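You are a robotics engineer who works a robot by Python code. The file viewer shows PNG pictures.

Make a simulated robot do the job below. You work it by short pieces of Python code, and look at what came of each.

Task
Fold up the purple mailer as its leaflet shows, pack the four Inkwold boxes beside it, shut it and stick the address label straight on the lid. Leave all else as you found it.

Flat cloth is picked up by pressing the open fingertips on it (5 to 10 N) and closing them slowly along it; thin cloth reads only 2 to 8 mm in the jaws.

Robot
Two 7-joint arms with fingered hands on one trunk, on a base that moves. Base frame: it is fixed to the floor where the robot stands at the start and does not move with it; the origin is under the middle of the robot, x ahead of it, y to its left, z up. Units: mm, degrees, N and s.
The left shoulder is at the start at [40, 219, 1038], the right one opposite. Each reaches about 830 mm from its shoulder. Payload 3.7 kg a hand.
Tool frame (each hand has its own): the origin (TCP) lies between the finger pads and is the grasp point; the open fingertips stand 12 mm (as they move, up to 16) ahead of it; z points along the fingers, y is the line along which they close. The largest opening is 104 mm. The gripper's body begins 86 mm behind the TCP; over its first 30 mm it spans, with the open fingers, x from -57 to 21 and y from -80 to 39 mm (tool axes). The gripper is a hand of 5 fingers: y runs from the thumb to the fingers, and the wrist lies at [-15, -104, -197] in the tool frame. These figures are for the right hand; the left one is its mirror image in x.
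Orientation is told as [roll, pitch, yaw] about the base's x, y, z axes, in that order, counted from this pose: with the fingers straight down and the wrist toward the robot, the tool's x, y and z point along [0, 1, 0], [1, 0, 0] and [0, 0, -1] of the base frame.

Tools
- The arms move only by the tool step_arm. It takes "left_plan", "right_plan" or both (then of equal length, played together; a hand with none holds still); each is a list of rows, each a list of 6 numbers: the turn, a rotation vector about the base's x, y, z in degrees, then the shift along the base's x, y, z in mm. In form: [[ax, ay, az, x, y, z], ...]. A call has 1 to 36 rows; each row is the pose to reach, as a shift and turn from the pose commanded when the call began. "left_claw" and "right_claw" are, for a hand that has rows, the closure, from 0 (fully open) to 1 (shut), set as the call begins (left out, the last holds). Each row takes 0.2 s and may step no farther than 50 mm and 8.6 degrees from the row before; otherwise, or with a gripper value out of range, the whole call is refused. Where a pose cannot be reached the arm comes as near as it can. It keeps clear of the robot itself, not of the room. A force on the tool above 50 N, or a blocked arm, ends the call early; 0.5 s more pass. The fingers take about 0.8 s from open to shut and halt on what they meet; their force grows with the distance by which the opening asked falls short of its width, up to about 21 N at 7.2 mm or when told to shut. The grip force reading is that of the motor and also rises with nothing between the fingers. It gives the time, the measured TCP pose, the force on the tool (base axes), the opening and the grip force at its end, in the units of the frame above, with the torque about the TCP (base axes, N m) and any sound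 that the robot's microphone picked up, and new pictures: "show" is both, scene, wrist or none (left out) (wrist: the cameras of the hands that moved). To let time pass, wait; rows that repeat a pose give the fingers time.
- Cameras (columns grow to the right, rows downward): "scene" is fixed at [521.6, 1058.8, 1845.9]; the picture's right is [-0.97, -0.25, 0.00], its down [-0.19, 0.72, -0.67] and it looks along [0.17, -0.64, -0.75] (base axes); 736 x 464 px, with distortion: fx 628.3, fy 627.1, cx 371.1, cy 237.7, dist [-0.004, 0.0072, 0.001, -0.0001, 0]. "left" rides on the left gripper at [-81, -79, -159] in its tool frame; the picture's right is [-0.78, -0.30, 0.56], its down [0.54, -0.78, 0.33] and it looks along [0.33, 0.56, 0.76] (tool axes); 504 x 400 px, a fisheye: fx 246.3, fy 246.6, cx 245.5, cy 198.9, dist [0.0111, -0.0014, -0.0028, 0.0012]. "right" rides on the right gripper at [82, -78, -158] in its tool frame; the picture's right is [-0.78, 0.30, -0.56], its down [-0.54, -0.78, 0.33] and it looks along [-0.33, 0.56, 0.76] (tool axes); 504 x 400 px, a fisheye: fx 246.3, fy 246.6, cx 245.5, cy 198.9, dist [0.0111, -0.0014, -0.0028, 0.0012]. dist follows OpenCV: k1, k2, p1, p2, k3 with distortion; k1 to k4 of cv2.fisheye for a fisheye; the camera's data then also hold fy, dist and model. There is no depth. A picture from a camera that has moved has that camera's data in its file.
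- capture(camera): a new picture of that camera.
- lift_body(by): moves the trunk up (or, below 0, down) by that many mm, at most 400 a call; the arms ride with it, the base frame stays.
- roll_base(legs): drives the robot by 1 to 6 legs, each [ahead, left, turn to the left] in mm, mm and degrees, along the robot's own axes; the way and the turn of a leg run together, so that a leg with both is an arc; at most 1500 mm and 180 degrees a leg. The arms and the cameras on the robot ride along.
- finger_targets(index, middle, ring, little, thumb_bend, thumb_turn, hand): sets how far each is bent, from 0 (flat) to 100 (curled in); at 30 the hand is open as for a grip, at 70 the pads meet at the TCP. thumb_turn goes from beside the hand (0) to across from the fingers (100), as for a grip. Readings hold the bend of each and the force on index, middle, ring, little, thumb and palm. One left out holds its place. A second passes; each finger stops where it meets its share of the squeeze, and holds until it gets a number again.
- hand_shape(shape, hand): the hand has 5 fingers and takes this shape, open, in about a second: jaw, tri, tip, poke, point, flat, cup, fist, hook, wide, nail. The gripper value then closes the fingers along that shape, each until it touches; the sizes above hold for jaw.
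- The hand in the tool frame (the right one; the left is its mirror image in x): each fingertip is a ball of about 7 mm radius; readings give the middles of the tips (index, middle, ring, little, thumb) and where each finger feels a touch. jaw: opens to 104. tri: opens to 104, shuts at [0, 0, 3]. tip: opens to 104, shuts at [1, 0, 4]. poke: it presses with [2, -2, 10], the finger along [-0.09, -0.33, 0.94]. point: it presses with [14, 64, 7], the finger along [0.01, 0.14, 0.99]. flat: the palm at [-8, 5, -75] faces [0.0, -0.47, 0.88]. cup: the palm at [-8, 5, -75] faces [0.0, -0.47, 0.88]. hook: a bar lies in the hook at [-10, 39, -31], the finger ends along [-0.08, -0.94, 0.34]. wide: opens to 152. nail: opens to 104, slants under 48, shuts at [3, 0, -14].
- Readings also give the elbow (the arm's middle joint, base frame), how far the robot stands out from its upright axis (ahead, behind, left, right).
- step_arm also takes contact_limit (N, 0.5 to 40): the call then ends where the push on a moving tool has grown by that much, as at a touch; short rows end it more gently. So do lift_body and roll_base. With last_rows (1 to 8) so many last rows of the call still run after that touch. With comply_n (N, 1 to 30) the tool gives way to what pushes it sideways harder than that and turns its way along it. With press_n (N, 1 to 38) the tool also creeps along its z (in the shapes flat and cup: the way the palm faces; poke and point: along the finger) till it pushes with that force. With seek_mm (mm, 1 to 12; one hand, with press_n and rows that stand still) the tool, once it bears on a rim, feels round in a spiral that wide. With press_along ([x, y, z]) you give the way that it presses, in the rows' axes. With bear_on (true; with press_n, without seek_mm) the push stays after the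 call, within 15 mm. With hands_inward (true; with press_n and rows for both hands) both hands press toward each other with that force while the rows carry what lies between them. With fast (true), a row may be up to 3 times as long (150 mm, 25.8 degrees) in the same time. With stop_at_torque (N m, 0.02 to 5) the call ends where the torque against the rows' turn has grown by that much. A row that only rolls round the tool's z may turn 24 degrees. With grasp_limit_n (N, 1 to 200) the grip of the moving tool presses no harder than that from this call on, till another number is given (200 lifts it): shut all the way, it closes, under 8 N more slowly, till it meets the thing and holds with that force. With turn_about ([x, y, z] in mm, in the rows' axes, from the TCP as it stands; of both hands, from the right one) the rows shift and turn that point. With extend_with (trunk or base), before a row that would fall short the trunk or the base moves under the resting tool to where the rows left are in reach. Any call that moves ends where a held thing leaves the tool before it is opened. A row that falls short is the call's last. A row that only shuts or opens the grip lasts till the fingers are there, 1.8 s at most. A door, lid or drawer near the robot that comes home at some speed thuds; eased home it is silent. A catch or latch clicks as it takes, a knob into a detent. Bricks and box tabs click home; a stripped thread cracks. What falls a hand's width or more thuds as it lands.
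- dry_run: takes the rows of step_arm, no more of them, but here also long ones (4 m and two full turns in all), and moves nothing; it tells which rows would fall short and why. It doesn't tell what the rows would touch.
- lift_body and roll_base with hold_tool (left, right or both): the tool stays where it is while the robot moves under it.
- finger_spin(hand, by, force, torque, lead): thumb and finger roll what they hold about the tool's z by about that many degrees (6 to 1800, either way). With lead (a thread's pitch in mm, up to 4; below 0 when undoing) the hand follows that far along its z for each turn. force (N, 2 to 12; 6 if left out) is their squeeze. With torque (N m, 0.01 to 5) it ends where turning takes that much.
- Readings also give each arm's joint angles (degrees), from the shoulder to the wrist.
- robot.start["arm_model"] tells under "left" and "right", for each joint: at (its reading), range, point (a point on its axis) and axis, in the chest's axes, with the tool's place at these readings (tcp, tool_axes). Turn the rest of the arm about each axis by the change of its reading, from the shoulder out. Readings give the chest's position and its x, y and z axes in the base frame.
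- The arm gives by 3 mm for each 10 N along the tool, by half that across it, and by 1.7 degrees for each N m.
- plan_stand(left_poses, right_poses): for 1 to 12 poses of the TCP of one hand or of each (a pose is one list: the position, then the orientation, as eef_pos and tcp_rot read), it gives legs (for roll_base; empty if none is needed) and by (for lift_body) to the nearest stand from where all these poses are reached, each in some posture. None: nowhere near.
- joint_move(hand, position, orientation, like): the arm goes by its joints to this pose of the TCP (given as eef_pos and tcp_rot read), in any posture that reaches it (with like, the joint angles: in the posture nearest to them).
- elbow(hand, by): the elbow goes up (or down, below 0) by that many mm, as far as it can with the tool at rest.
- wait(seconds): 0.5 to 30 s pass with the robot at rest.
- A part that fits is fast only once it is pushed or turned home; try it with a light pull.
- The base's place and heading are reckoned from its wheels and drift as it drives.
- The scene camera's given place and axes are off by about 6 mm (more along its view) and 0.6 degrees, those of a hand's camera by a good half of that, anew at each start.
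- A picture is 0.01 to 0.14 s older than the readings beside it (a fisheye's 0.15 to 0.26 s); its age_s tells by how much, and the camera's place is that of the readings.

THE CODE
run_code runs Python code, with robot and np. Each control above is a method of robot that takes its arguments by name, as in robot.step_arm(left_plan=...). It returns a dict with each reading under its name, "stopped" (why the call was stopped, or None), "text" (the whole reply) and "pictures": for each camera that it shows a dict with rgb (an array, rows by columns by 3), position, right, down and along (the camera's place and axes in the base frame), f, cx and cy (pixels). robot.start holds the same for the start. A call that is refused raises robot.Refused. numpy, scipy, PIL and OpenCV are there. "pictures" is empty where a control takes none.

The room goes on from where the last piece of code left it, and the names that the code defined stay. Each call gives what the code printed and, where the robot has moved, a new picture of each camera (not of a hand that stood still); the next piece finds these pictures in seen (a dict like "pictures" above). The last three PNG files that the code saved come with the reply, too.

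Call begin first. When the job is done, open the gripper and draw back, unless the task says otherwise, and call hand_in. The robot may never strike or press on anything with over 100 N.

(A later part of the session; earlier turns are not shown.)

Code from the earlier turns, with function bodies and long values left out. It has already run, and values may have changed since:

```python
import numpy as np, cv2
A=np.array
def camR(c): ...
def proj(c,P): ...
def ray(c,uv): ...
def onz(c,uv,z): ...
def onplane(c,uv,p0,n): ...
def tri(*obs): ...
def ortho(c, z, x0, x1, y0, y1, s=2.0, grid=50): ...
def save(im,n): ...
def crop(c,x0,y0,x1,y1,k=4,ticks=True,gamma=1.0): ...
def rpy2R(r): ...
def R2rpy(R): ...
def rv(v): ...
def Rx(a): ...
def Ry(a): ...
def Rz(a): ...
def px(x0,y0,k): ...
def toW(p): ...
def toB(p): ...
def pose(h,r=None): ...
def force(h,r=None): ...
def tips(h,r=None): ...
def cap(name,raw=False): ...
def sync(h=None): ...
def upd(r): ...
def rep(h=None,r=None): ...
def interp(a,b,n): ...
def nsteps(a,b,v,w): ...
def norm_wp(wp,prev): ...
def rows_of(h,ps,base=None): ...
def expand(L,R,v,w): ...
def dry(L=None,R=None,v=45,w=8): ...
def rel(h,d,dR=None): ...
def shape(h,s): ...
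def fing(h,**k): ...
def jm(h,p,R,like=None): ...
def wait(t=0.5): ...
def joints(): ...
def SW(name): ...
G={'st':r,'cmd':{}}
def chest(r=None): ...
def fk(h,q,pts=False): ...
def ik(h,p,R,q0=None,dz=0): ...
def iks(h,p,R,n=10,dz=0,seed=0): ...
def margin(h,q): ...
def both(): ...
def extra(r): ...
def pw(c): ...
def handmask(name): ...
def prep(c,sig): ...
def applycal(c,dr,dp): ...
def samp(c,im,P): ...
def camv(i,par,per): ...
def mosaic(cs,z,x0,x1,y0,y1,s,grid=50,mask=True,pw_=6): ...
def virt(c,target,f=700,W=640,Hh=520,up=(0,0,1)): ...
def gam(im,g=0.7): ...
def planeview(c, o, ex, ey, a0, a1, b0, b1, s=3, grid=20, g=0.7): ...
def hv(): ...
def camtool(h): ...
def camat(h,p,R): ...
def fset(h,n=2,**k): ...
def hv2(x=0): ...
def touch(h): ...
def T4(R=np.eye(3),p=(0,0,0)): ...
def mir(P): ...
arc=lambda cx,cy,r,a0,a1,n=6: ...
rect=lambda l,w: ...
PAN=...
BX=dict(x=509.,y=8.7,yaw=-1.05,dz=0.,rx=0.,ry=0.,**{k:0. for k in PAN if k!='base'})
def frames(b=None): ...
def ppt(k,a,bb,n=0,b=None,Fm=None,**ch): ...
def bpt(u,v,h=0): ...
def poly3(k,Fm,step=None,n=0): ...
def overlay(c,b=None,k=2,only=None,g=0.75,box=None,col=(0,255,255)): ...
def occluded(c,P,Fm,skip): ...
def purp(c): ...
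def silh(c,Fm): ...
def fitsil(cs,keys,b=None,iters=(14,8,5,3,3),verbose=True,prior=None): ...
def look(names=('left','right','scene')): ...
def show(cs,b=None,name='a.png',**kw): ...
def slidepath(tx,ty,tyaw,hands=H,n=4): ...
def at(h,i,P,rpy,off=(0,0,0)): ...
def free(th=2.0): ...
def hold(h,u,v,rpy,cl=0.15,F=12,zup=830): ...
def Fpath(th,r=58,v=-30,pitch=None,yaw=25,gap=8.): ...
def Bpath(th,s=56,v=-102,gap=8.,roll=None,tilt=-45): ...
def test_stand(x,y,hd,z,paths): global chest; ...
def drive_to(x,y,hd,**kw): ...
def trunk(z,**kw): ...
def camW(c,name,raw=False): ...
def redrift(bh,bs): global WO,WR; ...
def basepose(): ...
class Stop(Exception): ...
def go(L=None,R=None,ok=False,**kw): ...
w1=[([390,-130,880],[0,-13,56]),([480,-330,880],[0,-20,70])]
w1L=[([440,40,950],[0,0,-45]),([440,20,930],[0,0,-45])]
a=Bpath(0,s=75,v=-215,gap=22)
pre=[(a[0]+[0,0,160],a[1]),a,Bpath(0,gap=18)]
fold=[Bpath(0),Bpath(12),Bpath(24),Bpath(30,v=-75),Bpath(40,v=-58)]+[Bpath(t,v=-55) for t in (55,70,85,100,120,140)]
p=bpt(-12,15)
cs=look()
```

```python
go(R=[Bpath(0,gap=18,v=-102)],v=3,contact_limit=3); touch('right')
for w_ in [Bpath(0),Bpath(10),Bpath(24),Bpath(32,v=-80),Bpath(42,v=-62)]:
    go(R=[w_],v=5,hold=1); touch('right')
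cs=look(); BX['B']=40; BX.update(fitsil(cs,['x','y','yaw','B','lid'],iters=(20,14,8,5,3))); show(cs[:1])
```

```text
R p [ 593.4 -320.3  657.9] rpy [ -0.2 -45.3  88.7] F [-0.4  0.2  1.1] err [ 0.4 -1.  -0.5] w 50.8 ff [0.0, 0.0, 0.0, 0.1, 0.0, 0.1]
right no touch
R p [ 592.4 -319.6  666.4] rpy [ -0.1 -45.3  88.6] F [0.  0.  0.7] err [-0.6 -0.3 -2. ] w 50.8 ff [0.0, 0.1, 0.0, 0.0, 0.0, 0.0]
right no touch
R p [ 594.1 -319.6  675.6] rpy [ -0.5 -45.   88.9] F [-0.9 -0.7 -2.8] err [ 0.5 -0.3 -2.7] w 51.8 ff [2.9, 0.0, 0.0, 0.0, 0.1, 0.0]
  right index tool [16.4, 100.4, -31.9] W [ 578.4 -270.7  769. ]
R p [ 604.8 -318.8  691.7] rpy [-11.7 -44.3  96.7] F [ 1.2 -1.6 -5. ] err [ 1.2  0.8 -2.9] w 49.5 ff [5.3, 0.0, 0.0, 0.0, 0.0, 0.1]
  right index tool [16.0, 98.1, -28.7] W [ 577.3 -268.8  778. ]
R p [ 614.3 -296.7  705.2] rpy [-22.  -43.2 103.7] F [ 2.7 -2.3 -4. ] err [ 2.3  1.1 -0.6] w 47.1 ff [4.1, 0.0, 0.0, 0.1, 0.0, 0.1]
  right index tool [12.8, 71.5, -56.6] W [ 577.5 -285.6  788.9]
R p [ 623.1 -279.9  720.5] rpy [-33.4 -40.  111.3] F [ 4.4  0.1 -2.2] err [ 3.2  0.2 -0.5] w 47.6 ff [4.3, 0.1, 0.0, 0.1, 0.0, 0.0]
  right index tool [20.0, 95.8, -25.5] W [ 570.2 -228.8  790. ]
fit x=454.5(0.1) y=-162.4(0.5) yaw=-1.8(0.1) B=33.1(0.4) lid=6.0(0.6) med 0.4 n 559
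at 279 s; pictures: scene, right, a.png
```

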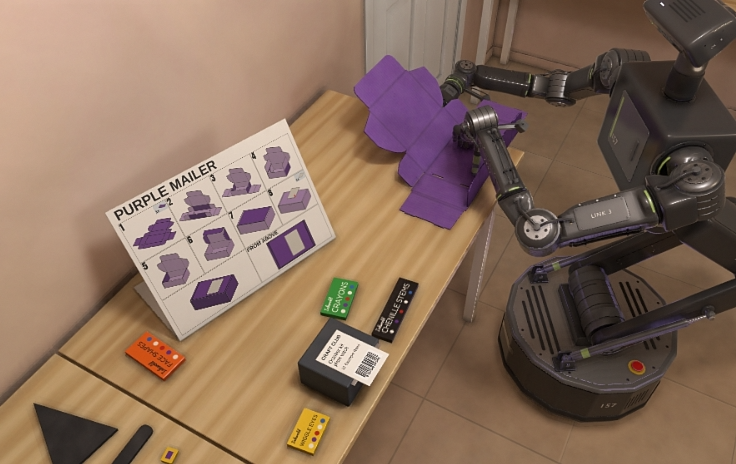

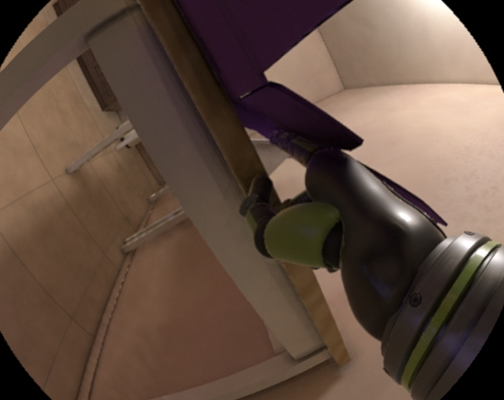

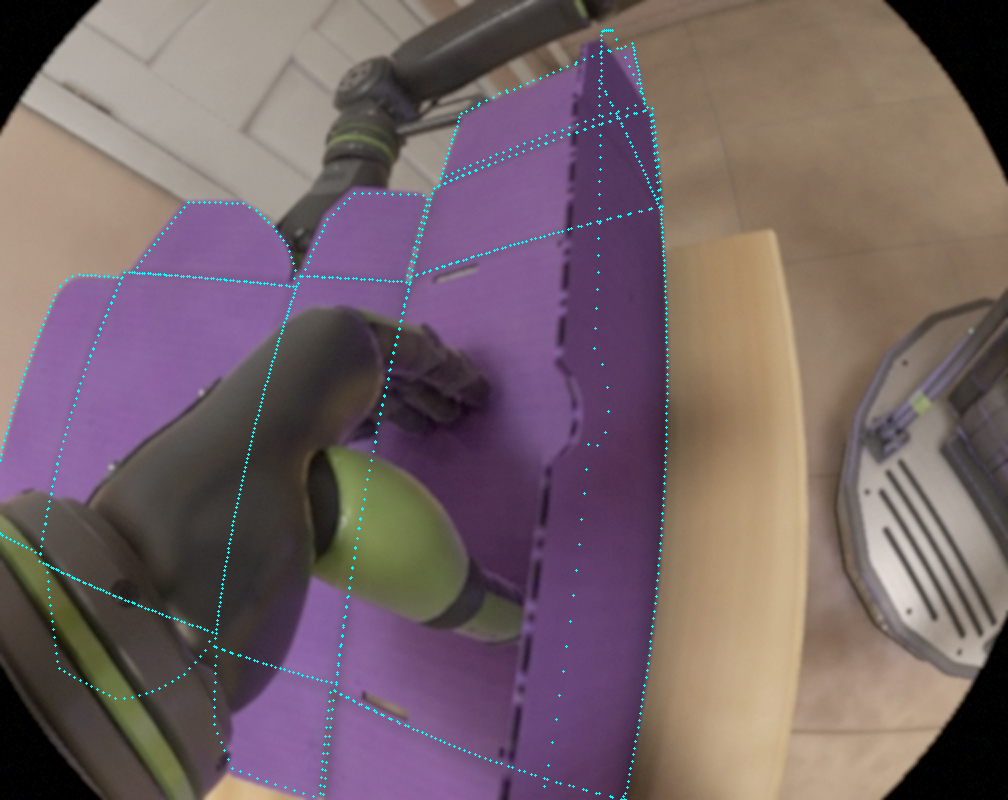

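```python
for t in (55,70,88):
    go(R=[Bpath(t-7,v=-55),Bpath(t,v=-55)],v=6,hold=1); touch('right')
rep('left')
cs=look(); BX.update(B=82,lid=0); BX.update(fitsil(cs,['x','y','yaw','B','lid','F'],iters=(20,14,8,5,3))); show([cs[0],cs[2]])
```

```text
R p [ 626.7 -274.7  744.2] rpy [-46.8 -34.2 119.4] F [ 2.   0.9 -4. ] err [ 2.4  0.5 -3.3] w 52.1 ff [4.6, 0.1, 0.0, 0.0, 0.1, 0.0]
  right index tool [11.8, 73.6, -60.8] W [ 560.2 -263.5  812.9]
R p [ 625.3 -272.9  760. ] rpy [-60.2 -26.5 126. ] F [ 5.   1.2 -1.5] err [ 2.5 -0.5 -2.1] w 47.5 ff [5.0, 0.0, 0.1, 0.1, 0.0, 0.0]
  right index tool [9.2, 67.4, -54.0] W [ 553.2 -261.1  806.9]
R p [ 613.9 -275.   792.6] rpy [-73.4 -15.9 130.7] F [ 3.8  0.5 -0.6] err [ 2.7 -0.7 -0.4] w 49.5 ff [3.6, 0.0, 0.0, 0.0, 0.1, 0.0]
  right index tool [18.1, 88.6, -42.0] W [ 522.9 -238.9  811.7]
L p [ 440.3 -152.4  773.7] rpy [  0.3  -0.9 -62.4] F [-2.4 -0.3 19.3] err [ 0.5 -1.6  0.9] w 89.3 ff [0.3, 10.5, 0.0, 0.0, 9.4, 0.0]
fit x=453.1(0.1) y=-163.2(0.5) yaw=-2.5(0.1) B=90.4(0.3) lid=0.3(0.4) F=93.9(1.0) med 0.47 n 626
at 285 s; pictures: scene, right, a.png, b.png
```

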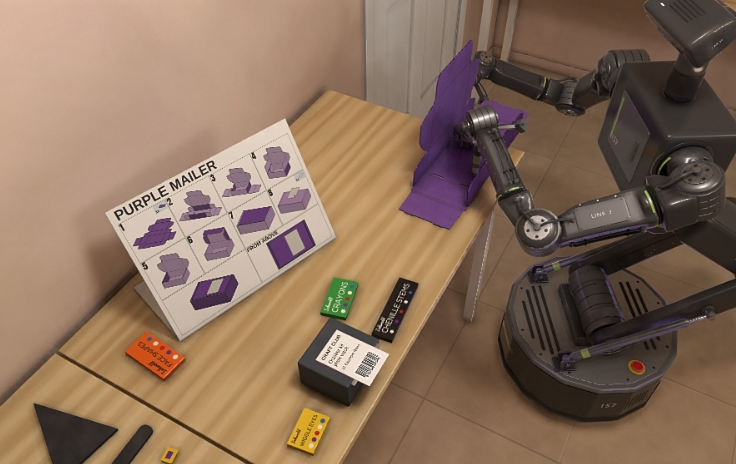

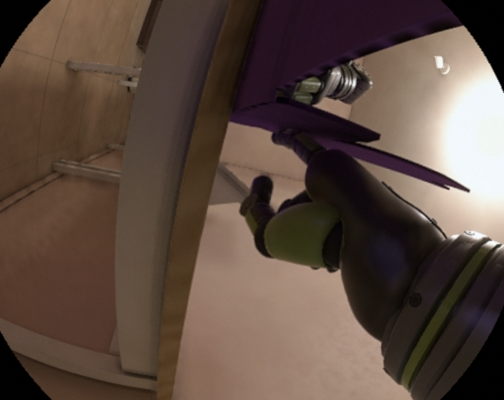

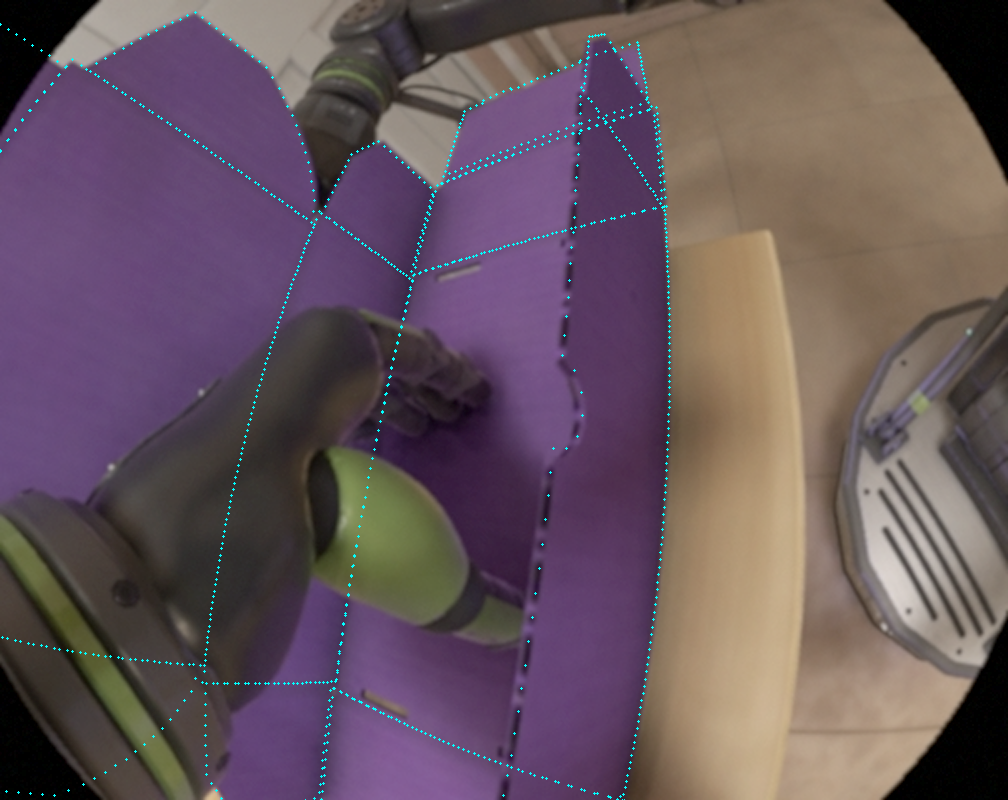

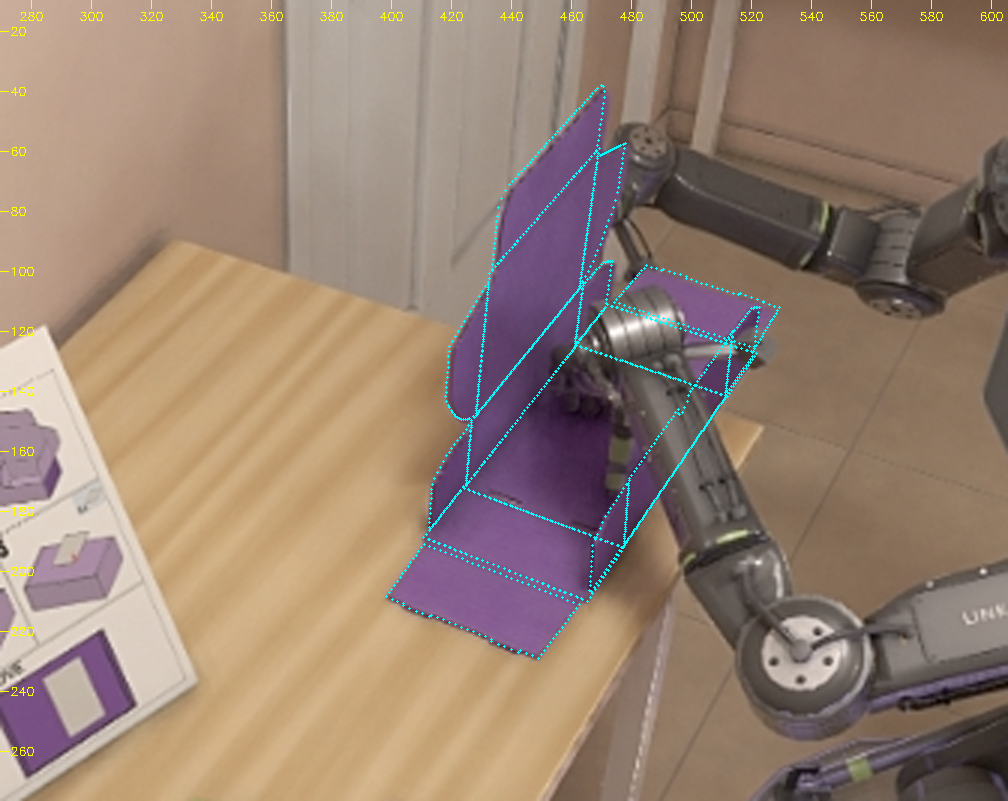

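```python
go(R=[Bpath(t,v=-55) for t in (75,60,48)],v=8,hold=1); touch('right')
go(L=[rel('left',[0,0,12])],v=6,lc=0.1,quiet=True); free()
go(L=[rel('left',[0,0,100])],v=20,quiet=True); free()
p=bpt(-76,-45)
go(L=[([p[0],p[1],890],[0,-10,-2])],v=20,lc=0.4); 
r=fset('left',thumb_bend=0); print(r['left_fingertips']); joints()
cs=look(); BX.update(B=58); BX.update(fitsil(cs,['x','y','yaw','B','lid','F','BR','DR'],iters=(20,14,8,5,3))); show([cs[0]])
```

```text
R p [ 622.8 -276.2  733.3] rpy [-39.8 -37.7 114.3] F [-0.1  0.6  0.1] err [ 0.5  0.1 -0.2] w 51.2 ff [0.1, 0.1, 0.0, 0.1, 0.0, 0.0]
right no touch
L p [ 375.6 -204.7  890.1] rpy [  0.3 -10.2  -1.7] F [ 0.1  0.2 -0.5] err [0.4 0.2 0.1] w 61.8 ff [0.0, 0.0, 0.0, 0.0, 0.0, 0.1]
[[-6.4, 38.4, 4.0], [10.7, 37.9, 4.6], [26.9, 39.2, -0.2], [42.5, 41.8, -13.1], [5.0, -76.5, -7.4]]
left [91.2, -6.3, -74.8, 116.0, 49.7, -99.5, 80.8] elbow [228.4 101.2 996.1]
right [6.4, 46.1, 9.6, 82.3, 122.9, -66.6, -109.1] elbow [ 312.1 -565.9  770.7]
chest [  12.1 -223.7  985.9]
fit x=452.6(0.1) y=-160.8(0.3) yaw=-2.6(0.1) B=47.9(0.3) lid=1.8(0.5) F=72.7(0.3) BR=3.5(0.3) DR=2.4(0.5) med 0.38 n 843
at 294 s; pictures: scene, right, left, a.png
```

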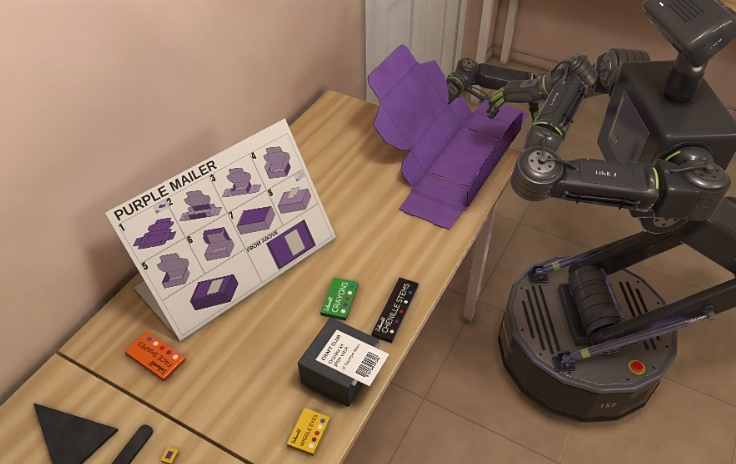

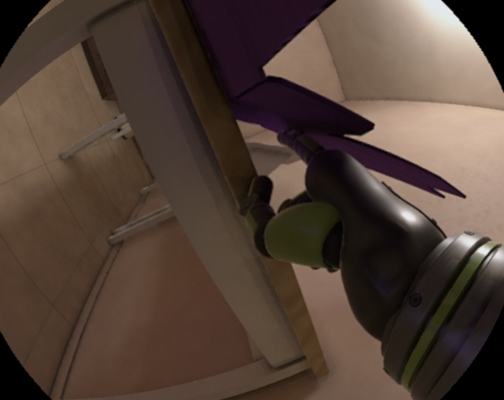

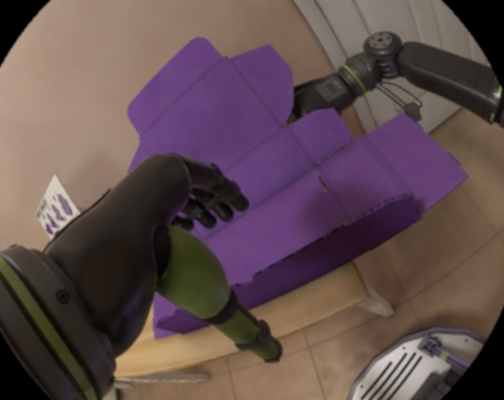

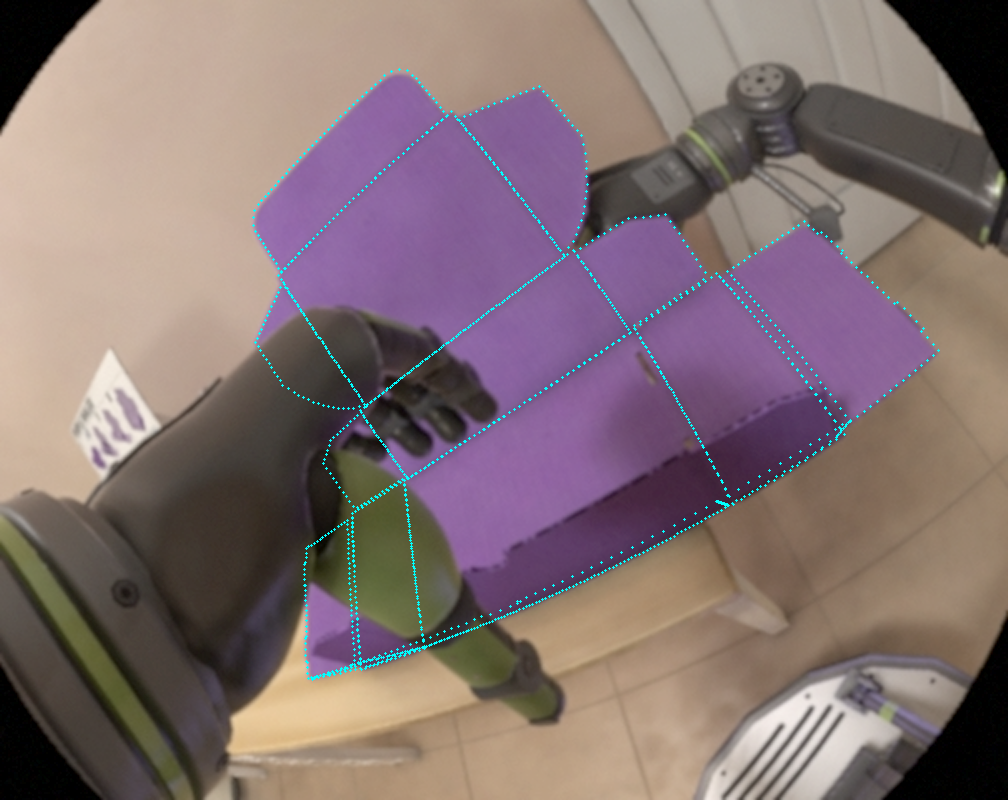

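```python
def ang_from_px(c,k,uv,a,lo=0,hi=180,b=None,bs=np.linspace(-115,115,231)):
    """angle of panel k so that its line at distance a from hinge passes through pixel uv"""
    out=[]
    for t in np.arange(lo,hi,.5):
        d=dict(b or BX); d[k]=t; Fm=frames(d)
        P=np.c_[np.full(len(bs),a),bs,bs*0,bs*0+1]@Fm[k].T[:,:3]
        e=np.linalg.norm(proj(c,P)-uv,axis=1); out.append((e.min(),t,bs[e.argmin()]))
    return min(out)
print(ang_from_px(cs[0],'F',(600/2-.5,497/2-.5),72.5,60,130),ang_from_px(cs[0],'F',(680/2-.5,454/2-.5),72.5,60,130))
BX['F']=100
save(overlay(cs[2],k=5,box=(380,60,560,240),only=['F','FL','FR']),'a.png')
save(crop(cs[2],380,60,560,240,5,gamma=.75),'b.png')
```

```text
(np.float64(0.4907211266061456), np.float64(95.0), np.float64(68.0)) (np.float64(0.21479477289041307), np.float64(94.0), np.float64(109.0))
at 294 s; pictures: a.png, b.png
```

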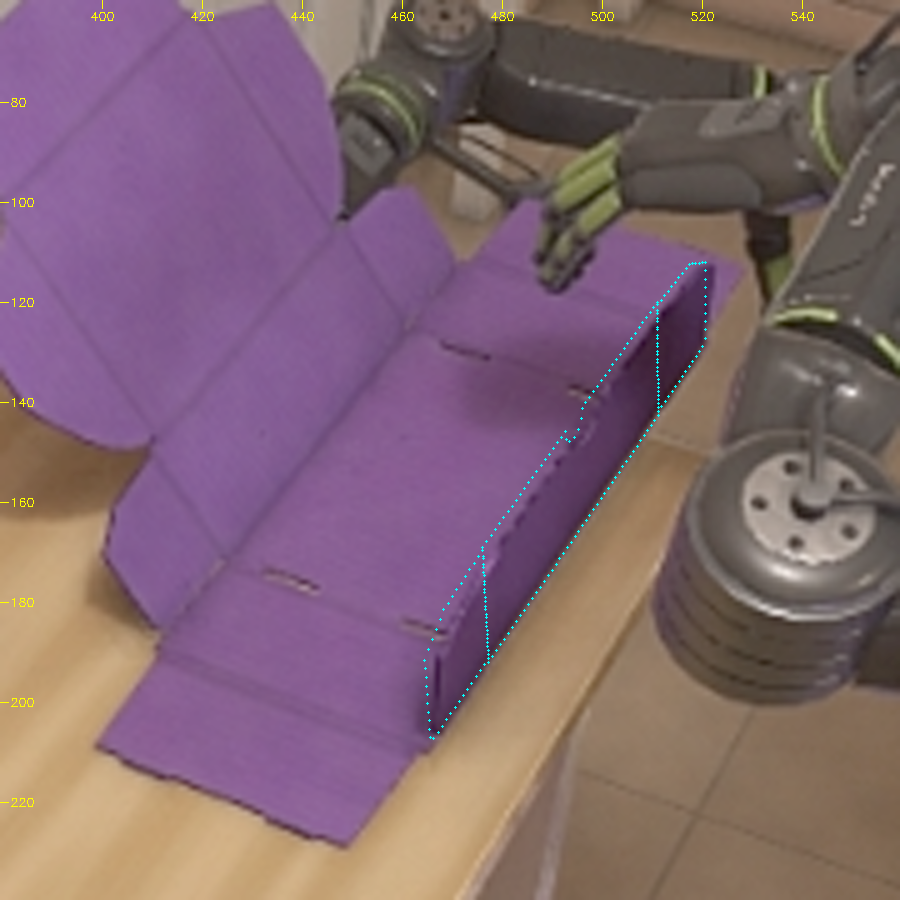

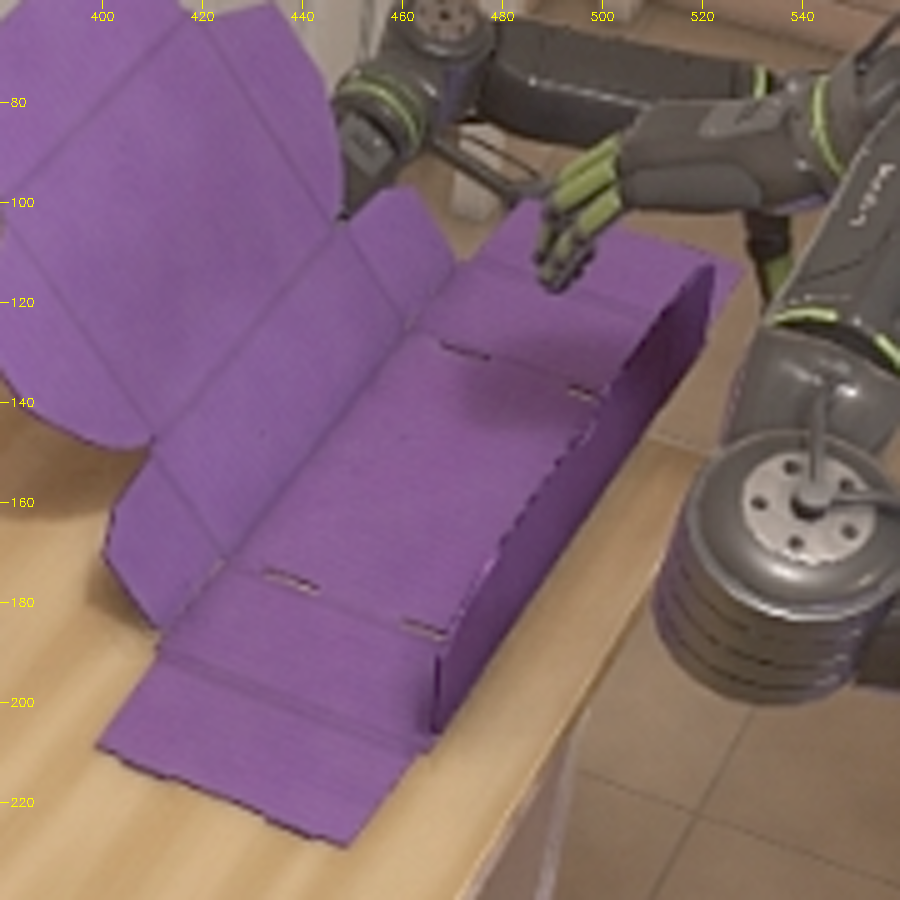

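```python
BX.update(F=94,BR=0,DR=0,lid=0)
p=bpt(-70,-45)
go(L=[([p[0],p[1],850],[0,-10,-2])],v=15,quiet=True)
go(L=[([p[0],p[1],775],[0,-10,-2])],v=6,contact_limit=3); touch('left')
go(L=[rel('left',[0,0,0])],hold=7,press_n=15,press_along=[0,0,-1],bear_on=True); touch('left')
go(R=[Bpath(t,v=-55) for t in (60,75,88)],v=8,hold=1); touch('right')
for t in (102,116):
    go(R=[Bpath(t-7,v=-55),Bpath(t,v=-55)],v=6,hold=1); touch('right')
rep('left')
cs=look(); BX.update(B=117); BX.update(fitsil(cs,['x','y','yaw','B','lid'],iters=(20,14,8,5,3))); show([cs[0],cs[2]])
```

```text
L p [ 381.  -202.3  776. ] rpy [ -0.  -10.1  -1.7] F [-0.3 -0.4 -0.4] err [0.3 0.4 1. ] w 101.8 ff [0.1, 0.0, 0.1, 0.0, 0.0, 0.1]
left no touch
L p [ 380.7 -203.   765.5] rpy [ -0.1 -11.8  -1.7] F [-3.4  2.  14.8] err [0. 0. 0.] w 101.8 ff [5.6, 9.2, 0.0, 0.0, 0.0, 0.1]
  left index tool [-8.9, 41.1, 12.0] W [ 423.  -213.2  762.2]
  left middle tool [9.7, 37.9, 10.5] W [ 420.2 -194.5  763. ]
R p [ 614.7 -275.2  797.7] rpy [-73.2 -15.8 130.2] F [1.9 0.8 1.6] err [-0.1 -0.8  1.9] w 48.9 ff [2.7, 0.1, 0.0, 0.0, 0.1, 0.0]
  right index tool [16.4, 70.8, -57.1] W [ 525.5 -261.6  817.8]
R p [ 603.  -274.   818.7] rpy [-82.9  -6.9 131.7] F [ 3.2  0.3 -0.3] err [ 0.6 -0.6  0.7] w 51.2 ff [3.0, 0.0, 0.0, 0.0, 0.0, 0.0]
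  right index tool [14.0, 71.0, -61.1] W [ 509.1 -262.3  820.9]
R p [ 589.4 -274.3  831.4] rpy [-92.1   2.3 132. ] F [3.5 0.7 0.9] err [-0.5 -1.7  0.8] w 53.9 ff [3.3, 0.0, 0.0, 0.0, 0.1, 0.0]
  right index tool [9.2, 91.9, -45.1] W [ 495.  -236.3  816.9]
L p [ 380.5 -203.4  765.4] rpy [ -0.1 -11.9  -1.6] F [-1.2  2.  14.4] err [-0.1 -0.3 -0.1] w 101.7 ff [4.5, 9.9, 0.1, 0.1, 0.0, 0.1]
fit x=452.4(0.2) y=-159.3(0.4) yaw=-2.7(0.1) B=115.1(0.2) lid=2.4(0.3) med 0.38 n 781
at 307 s; pictures: scene, right, left, a.png, b.png
```

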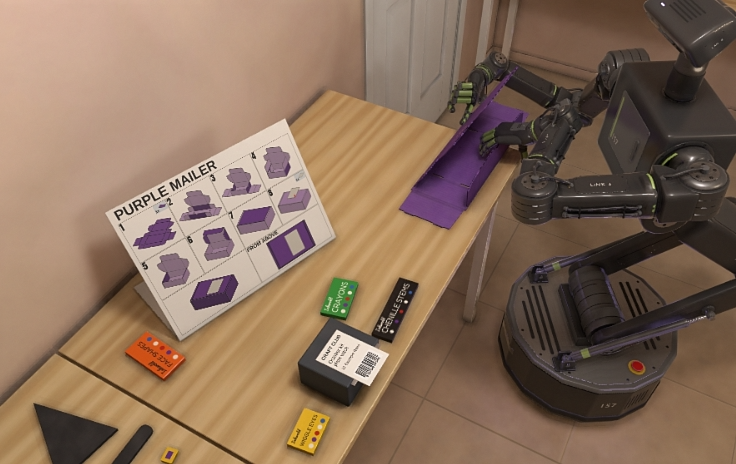

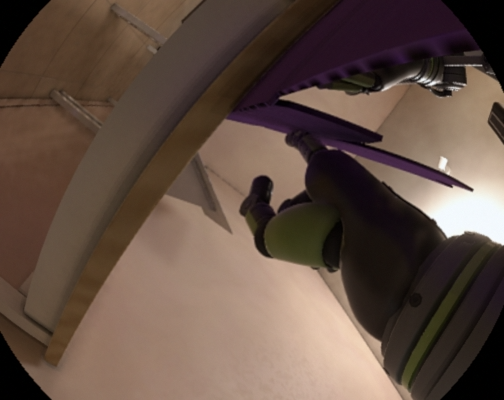

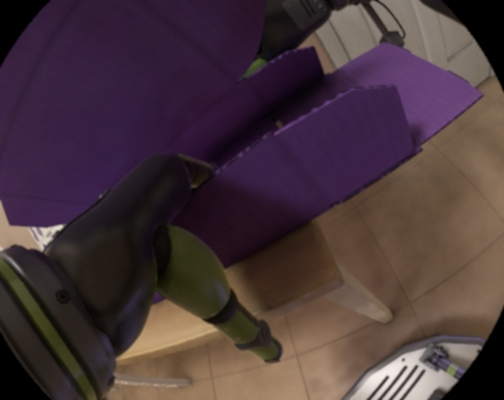

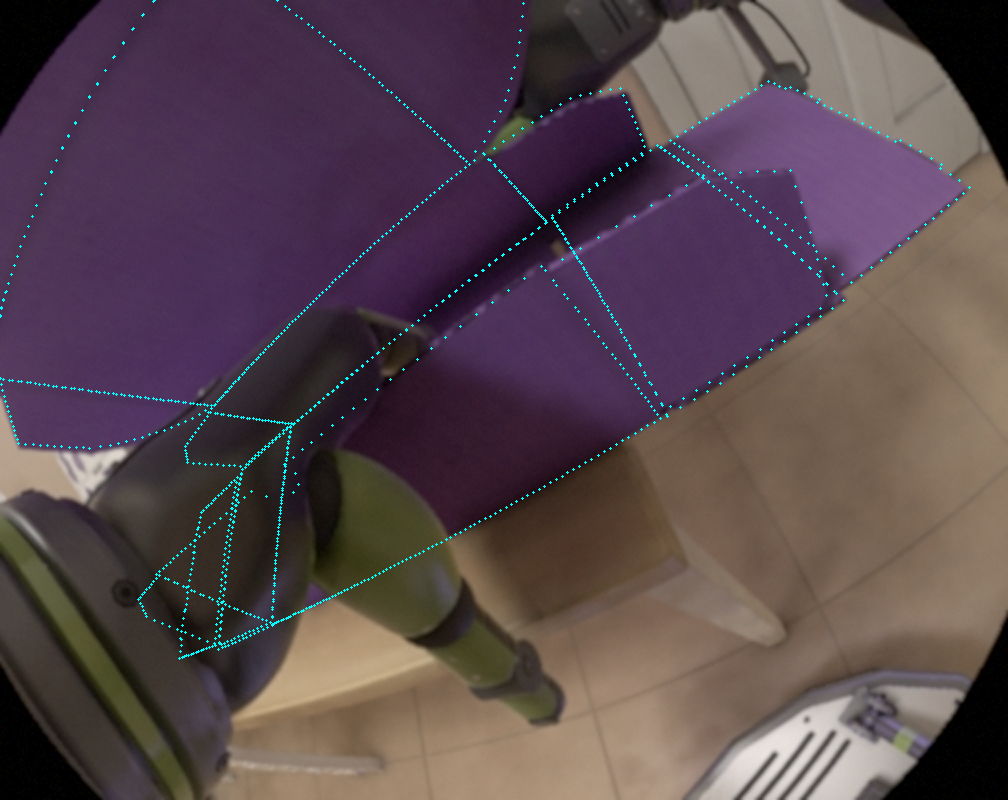

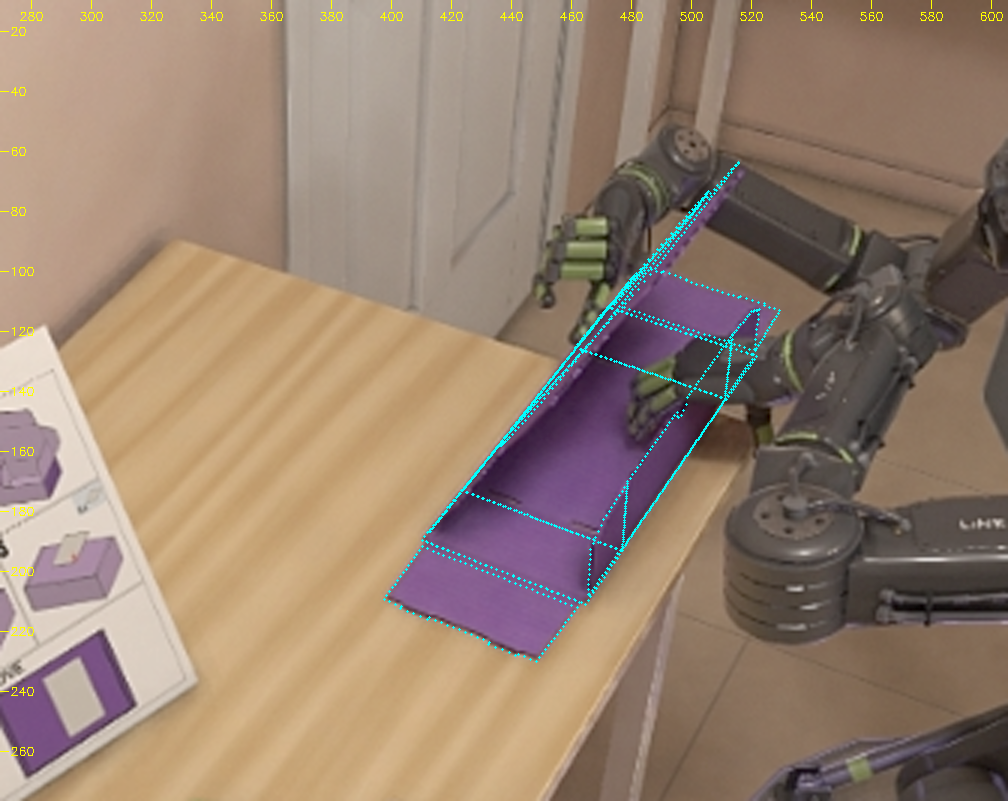

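```python
for t in (126,135):
    go(R=[Bpath(t,v=-55)],v=4,hold=2); touch('right')
rep('left')
cs=look(); BX.update(B=134); BX.update(fitsil(cs,['x','y','yaw','B','lid']))
go(R=[Bpath(t,v=-55) for t in (120,105,90,75,68)],v=6,hold=3); touch('right')
cs=look(); BX.update(B=86); BX.update(fitsil(cs,['x','y','yaw','B','lid'],iters=(20,14,8,5,3))); show([cs[2]])
```

```text
R p [ 580.1 -270.4  838.7] rpy [-98.5   8.4 131.5] F [1.8 0.  3. ] err [-0.7 -0.1  2. ] w 47.6 ff [3.4, 0.1, 0.0, 0.0, 0.0, 0.0]
  right index tool [21.2, 94.3, -27.1] W [ 503.  -218.9  800.2]
R p [ 558.1 -272.2  851.5] rpy [-104.9   14.   129.9] F [ 3.5 -1.7  7.9] err [ 0.4 -1.4  1.7] w 51.8 ff [8.0, 0.0, 0.0, 0.0, 0.1, 0.1]
  right index tool [13.7, 89.7, -43.2] W [ 476.7 -234.5  806.2]
L p [ 380.2 -203.5  765.2] rpy [ -0.1 -11.9  -1.6] F [-1.9  3.  13.7] err [-0.4 -0.4 -0.3] w 101.5 ff [5.9, 8.2, 0.0, 0.1, 0.0, 0.0]
fit x=452.6(0.2) y=-159.2(0.5) yaw=-2.9(0.1) B=129.4(0.3) lid=14.1(0.5) med 0.55 n 486
R p [ 620.  -274.9  764.9] rpy [-58.5 -27.3 124.5] F [0.5 0.3 0.3] err [-1.7 -0.3  2.3] w 50.7 ff [0.0, 0.0, 0.0, 0.1, 0.0, 0.0]
right no touch
fit x=452.9(0.2) y=-159.3(0.4) yaw=-2.8(0.1) B=101.5(0.2) lid=-2.5(0.3) med 0.51 n 503
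at 316 s; pictures: scene, right, a.png
```

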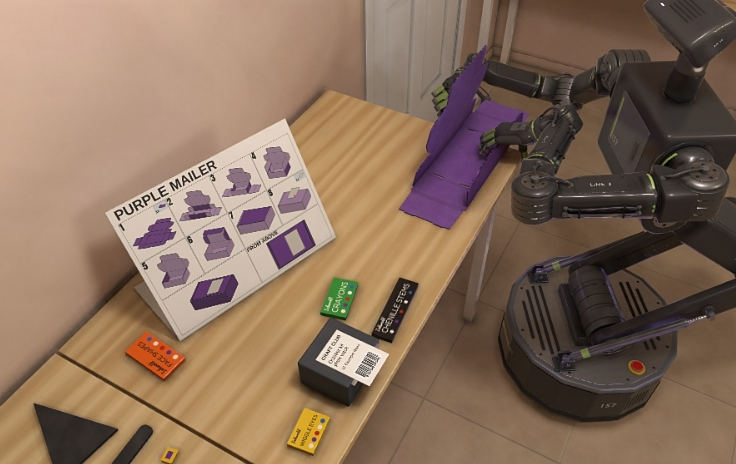

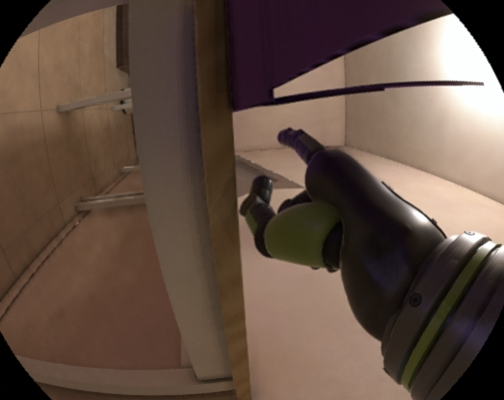

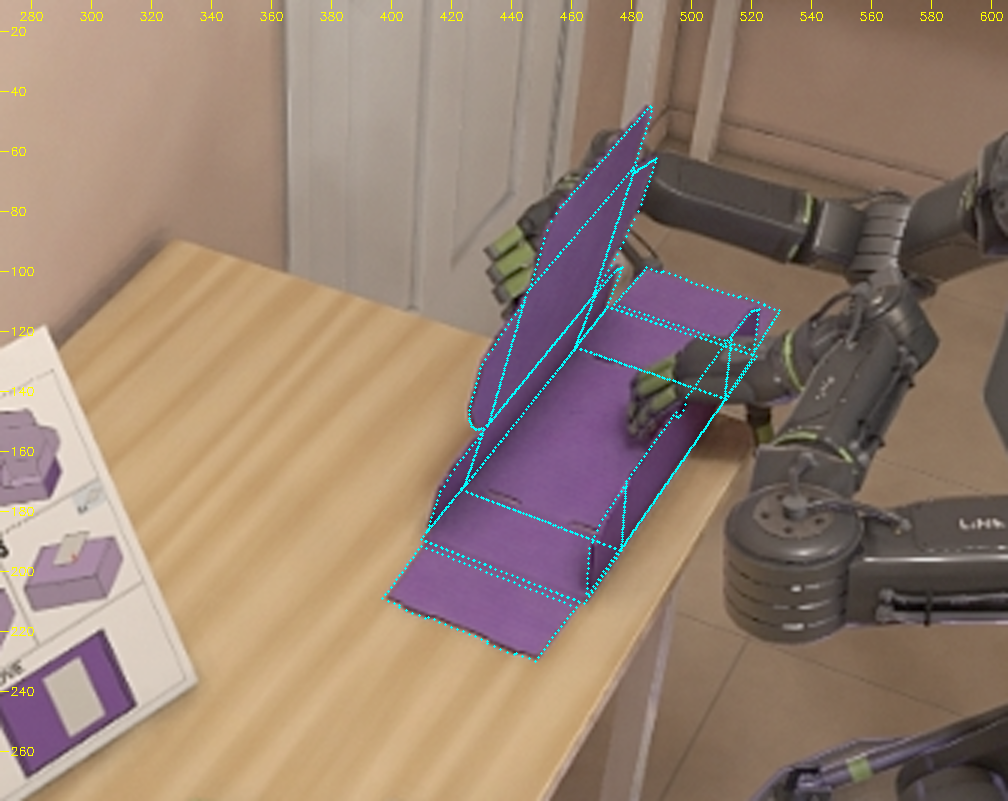

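```python
a=Bpath(68,v=-230,s=70)
go(R=[a,at('right',0,[570,-420,880],[0,-35,85]),([470,-430,880],[0,-20,70])],v=25); joints()
go(L=[rel('left',[0,0,12])],v=6,quiet=True); free()
go(L=[rel('left',[-5,0,100]),([390,-60,900],[0,0,-30]),([420,40,900],[0,0,-45])],v=25); free(); joints()
cs=look(); BX.update(B=99,lid=0); BX.update(fitsil(cs,['x','y','yaw','B','lid','F']))
```

```text
R p [ 468.1 -430.7  882. ] rpy [ -0.2 -20.3  70.5] F [-0.2 -1.2  0.4] err [-1.9 -0.7  2. ] w 50.7 ff [0.0, 0.0, 0.1, 0.0, 0.0, 0.0]
left [82.2, -4.0, -94.7, 117.0, 32.4, -89.0, 89.6] elbow [223.2 111.1 940.9]
right [-43.8, 55.7, 77.3, 120.3, 116.6, -79.3, -35.2] elbow [ 203.3 -678.9  861.7]
chest [   9.6 -224.2  984.9]
L p [421.1  38.  899.4] rpy [ -0.2   0.1 -45.2] F [ 0.1 -0.6  0.7] err [ 1.1 -2.  -0.6] w 101.3 ff [0.0, 0.0, 0.1, 0.0, 0.0, 0.1]
left [88.8, 27.9, -68.0, 90.0, 97.8, -75.5, -13.5] elbow [114.4 247.9 990.6]
right [-44.1, 55.2, 76.8, 120.3, 116.5, -78.9, -35.9] elbow [ 198.3 -679.8  866.7]
chest [  10.1 -222.3  989. ]
fit x=453.0(0.1) y=-162.2(0.3) yaw=-2.7(0.0) B=99.7(0.4) lid=-0.6(0.5) F=86.6(0.2) med 0.5 n 1054
at 327 s; pictures: scene, right, left
```

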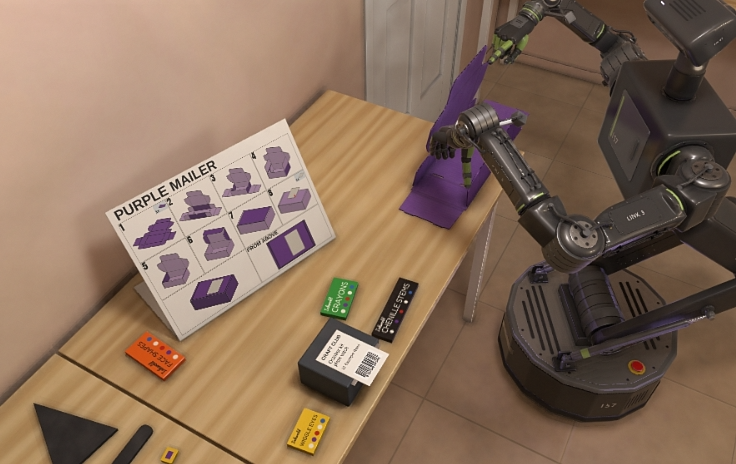

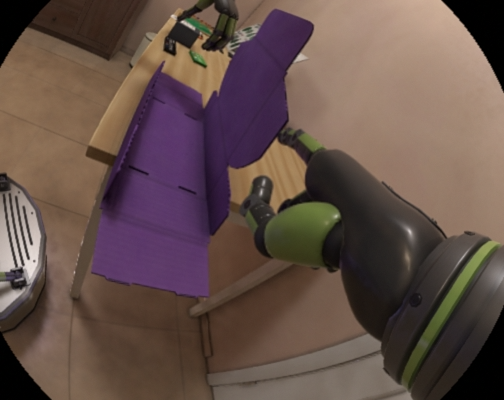

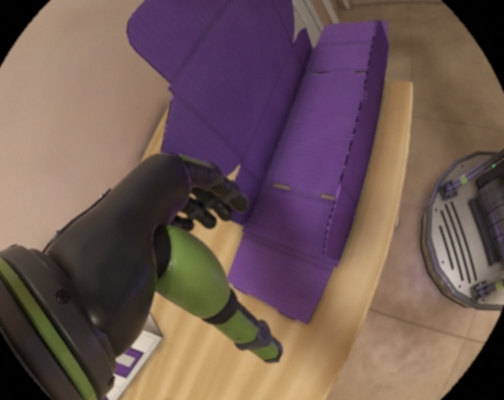

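```python
BX.update(F=94,lid=0)
trunk(1070)
drive_to(10,-160,0,hold_tool='both'); rep(); joints()
def resync():
    cs=look(); bs=fitsil(cs[2:],['x','y','yaw']); bh=fitsil(cs[:2],['x','y','yaw']); redrift(bh,bs); BX.update(bs); return cs
cs=resync()
```

```text
chest z 1065.7
base [   8.  -158.6    0.8]
L p [417.8  43.4 980.7] rpy [ -0.1   0.  -44.1] F [-0.1  0.3  0. ] err [0. 0. 0.] w 101.3 ff [0.0, 0.1, 0.1, 0.0, 0.0, 0.0]
R p [ 473.1 -423.6  960.3] rpy [  0.1 -20.2  70.9] F [-0.2  0.9  0.2] err [0. 0. 0.] w 50.7 ff [0.1, 0.0, 0.1, 0.0, 0.0, 0.0]
left [88.0, 66.7, -64.0, 121.8, 95.1, -74.5, 12.0] elbow [ 187.   345.4 1068.8]
right [-49.6, 108.4, 48.0, 97.7, 153.2, -53.7, -69.0] elbow [ 154.  -676.6 1129.2]
chest [  12.5 -161.5 1066.4]
fit x=453.2(0.3) y=-162.6(0.6) yaw=-2.6(0.1) med 0.35 n 221
fit x=453.6(0.1) y=-159.4(0.2) yaw=-2.1(0.1) med 0.53 n 725
drift [-0.3 -3.1  0. ] -0.55
at 334 s; pictures: scene, right, left
```

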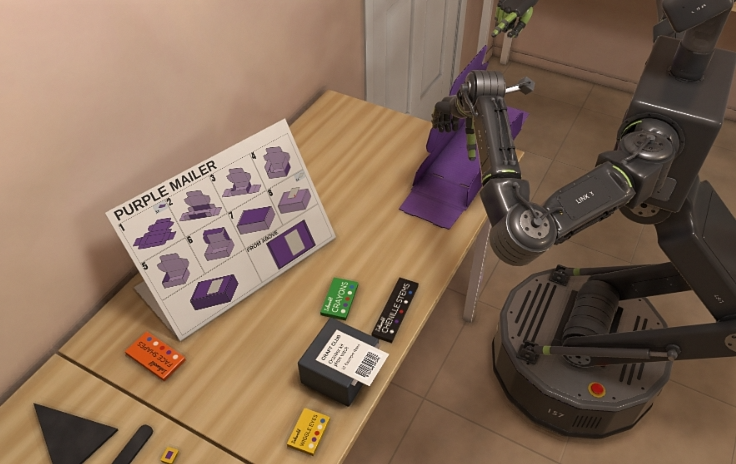

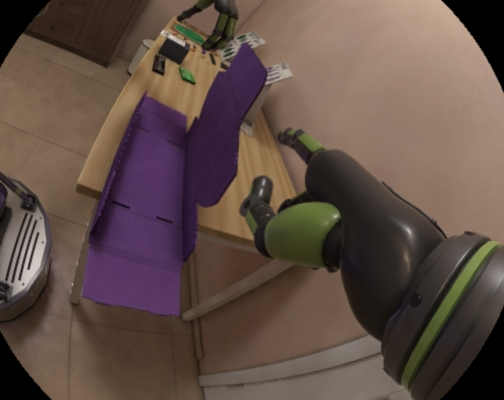

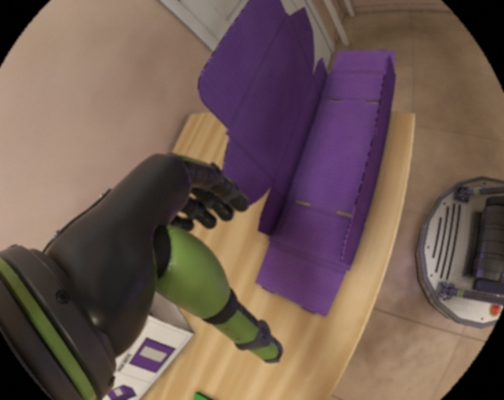

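```python
lib5=r'''
MCP=A([[5,32,-79],[-11,31,-81],[-28,27,-80],[-43,19,-77.]]); FL=A([[47,27,18],[49,29,18],[48,28,18],[40,24,17.]])
def chain(base,tip,Ls,dors):
    d=tip-base; D=np.linalg.norm(d); e=d/D; n=dors-e*(dors@e); n/=np.linalg.norm(n)
    best=None
    for a in np.radians(np.arange(0,110,3.)):
        an=A([0,a,a*1.6]); P=np.cumsum(np.c_[np.cos(an),-np.sin(an)]*Ls[:,None],0)
        er=abs(np.linalg.norm(P[-1])-D)
        if best is None or er<best[0]: best=(er,P)
    P=best[1]; t=np.arctan2(P[-1,1],P[-1,0]); c,s=np.cos(-t),np.sin(-t); P=P@A([[c,s],[-s,c]])*D/np.linalg.norm(P[-1])
    return [base]+[base+p[0]*e+p[1]*n for p in P]
def handmodel(h,ft=None):
    ft=A(G['st'][h+'_fingertips'] if ft is None else ft,float).copy()
    if h=='left': ft[:,0]*=-1
    S=[];N=[]
    def seg(a,b,r0,r1,nm,n=4):
        for f in np.linspace(0,1,n): S.append(np.r_[a+(b-a)*f,r0+(r1-r0)*f]); N.append(nm)
    for i,nm in enumerate(['index','middle','ring','little']):
        d=ft[i]-MCP[i]; J=chain(MCP[i],ft[i],FL[i],A([0,d[2],-d[1]]))
        seg(J[0],J[1],9,8,nm+'1',6);seg(J[1],J[2],8,7.5,nm+'2');seg(J[2],J[3],7.5,7,nm+'3',3)
    tb=A([10,-22,-92.]); d=ft[4]-tb; J=chain(tb,ft[4],A([46,37,19.]),A([0.3,-1,0.2]) if ft[4][1]<20 else A([1,-0.5,0.5]))
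    seg(J[0],J[1],15,13,'thumb1');seg(J[1],J[2],9,8,'thumb2',5);seg(J[2],J[3],8,7.5,'thumb3',3)
    for m,x in zip(MCP,[4,-10,-22,-34]): seg(m+[0,-6,-4],A([x,-42,-114.]),13,18,'palm',6)
    seg(A([-15,-62,-140.]),A([-15,-104,-197.]),34,42,'wrist')
    seg(A([20,-80,-165.]),A([82,-82,-165.]),10,22,'cam')
    S=A(S)
    if h=='left': S[:,0]*=-1
    return S,N
def dist_panel(P,k,Fm):
    Ti=np.linalg.inv(Fm[k]); q=P@Ti[:3,:3].T+Ti[:3,3]; pl=A(PAN[k][3],np.float32)
    d2=A([max(0,-cv2.pointPolygonTest(pl,(float(a),float(b)),True)) for a,b in q[:,:2]])
    return np.hypot(d2,q[:,2])-1
def dist_table(P):
    d=np.c_[np.maximum(335-P[:,0],0),np.maximum(-256-P[:,1],0),np.maximum(P[:,2]-760.6,0)+np.maximum(650-P[:,2],0)]
    return np.linalg.norm(d,axis=1)
def clear(h,p,R,b=None,hm=None,th=8,other=None,**ch):
    if np.shape(R)==(3,): R=rpy2R(R)
    d=dict(b or BX); d.update(ch); Fm=frames(d); S,N=hm or handmodel(h); P=S[:,:3]@R.T+p; out=[]
    ds={k:dist_panel(P,k,Fm) for k in PAN}; ds['table']=dist_table(P)
    if other is not None:
        oh='left' if h=='right' else 'right'; S2,N2=handmodel(oh); po,Ro=other if other is not True else pose(oh); P2=S2[:,:3]@Ro.T+po
        ds['other']=(np.linalg.norm(P[:,None]-P2[None],axis=2)-S2[:,3]).min(1)
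    for k,dd in ds.items():
        dd=dd-S[:,3]; seen_=set()
        for i in np.argsort(dd):
            if dd[i]>(th if k!='other' else 25) or len(seen_)>=3: break
            g=N[i]
            if g not in seen_: seen_.add(g); out.append('%s~%s:%.0f'%(k,g,dd[i]))
    return ' '.join(out)
def drawhand(im,c,h,k=2,off=(0,0)):
    S,N=handmodel(h); p,R=pose(h); P=S[:,:3]@R.T+p; uv=(proj(c,P)-off+.5)*k
    for (u,v),r,d in zip(uv,S[:,3],np.linalg.norm(P-c['position'],axis=1)): cv2.circle(im,(int(u),int(v)),max(1,int(r/d*c['f']*k)),(255,255,0),1)
    return im
'''
open('lib5.py','w').write(lib5); exec(lib5)
go(R=[([430,-560,980],[0,-10,60])],v=30)
sol=iks('right',A([430,-560,980]),rpy2R([0,-10,60]),12); print([q.round() for q in sol])
```

```text
R p [ 427.6 -559.3  982.3] rpy [ 0.  -9.9 60. ] F [0.2 0.5 0.2] err [-2.4  0.7  2.3] w 50.7 ff [0.1, 0.0, 0.1, 0.0, 0.0, 0.1]
[array([-27.,  96.,  38.,  92., 134., -73., -56.]), array([ -6., 118.,  -7.,  92., -14.,  61., 100.]), array([ 87.,  86., -70.,  92., -53.,  78., 128.]), array([134.,   7., 120.,  92.,  73.,  98.,  41.]), array([ -16.,  142.,  -25.,   92., -156.,  -63., -109.]), array([ 40.,  79., -14.,  92., 118., -86., -47.]), array([ 136.,    8.,  123.,   92., -109.,  -95., -138.])]
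at 337 s; pictures: scene, right
```

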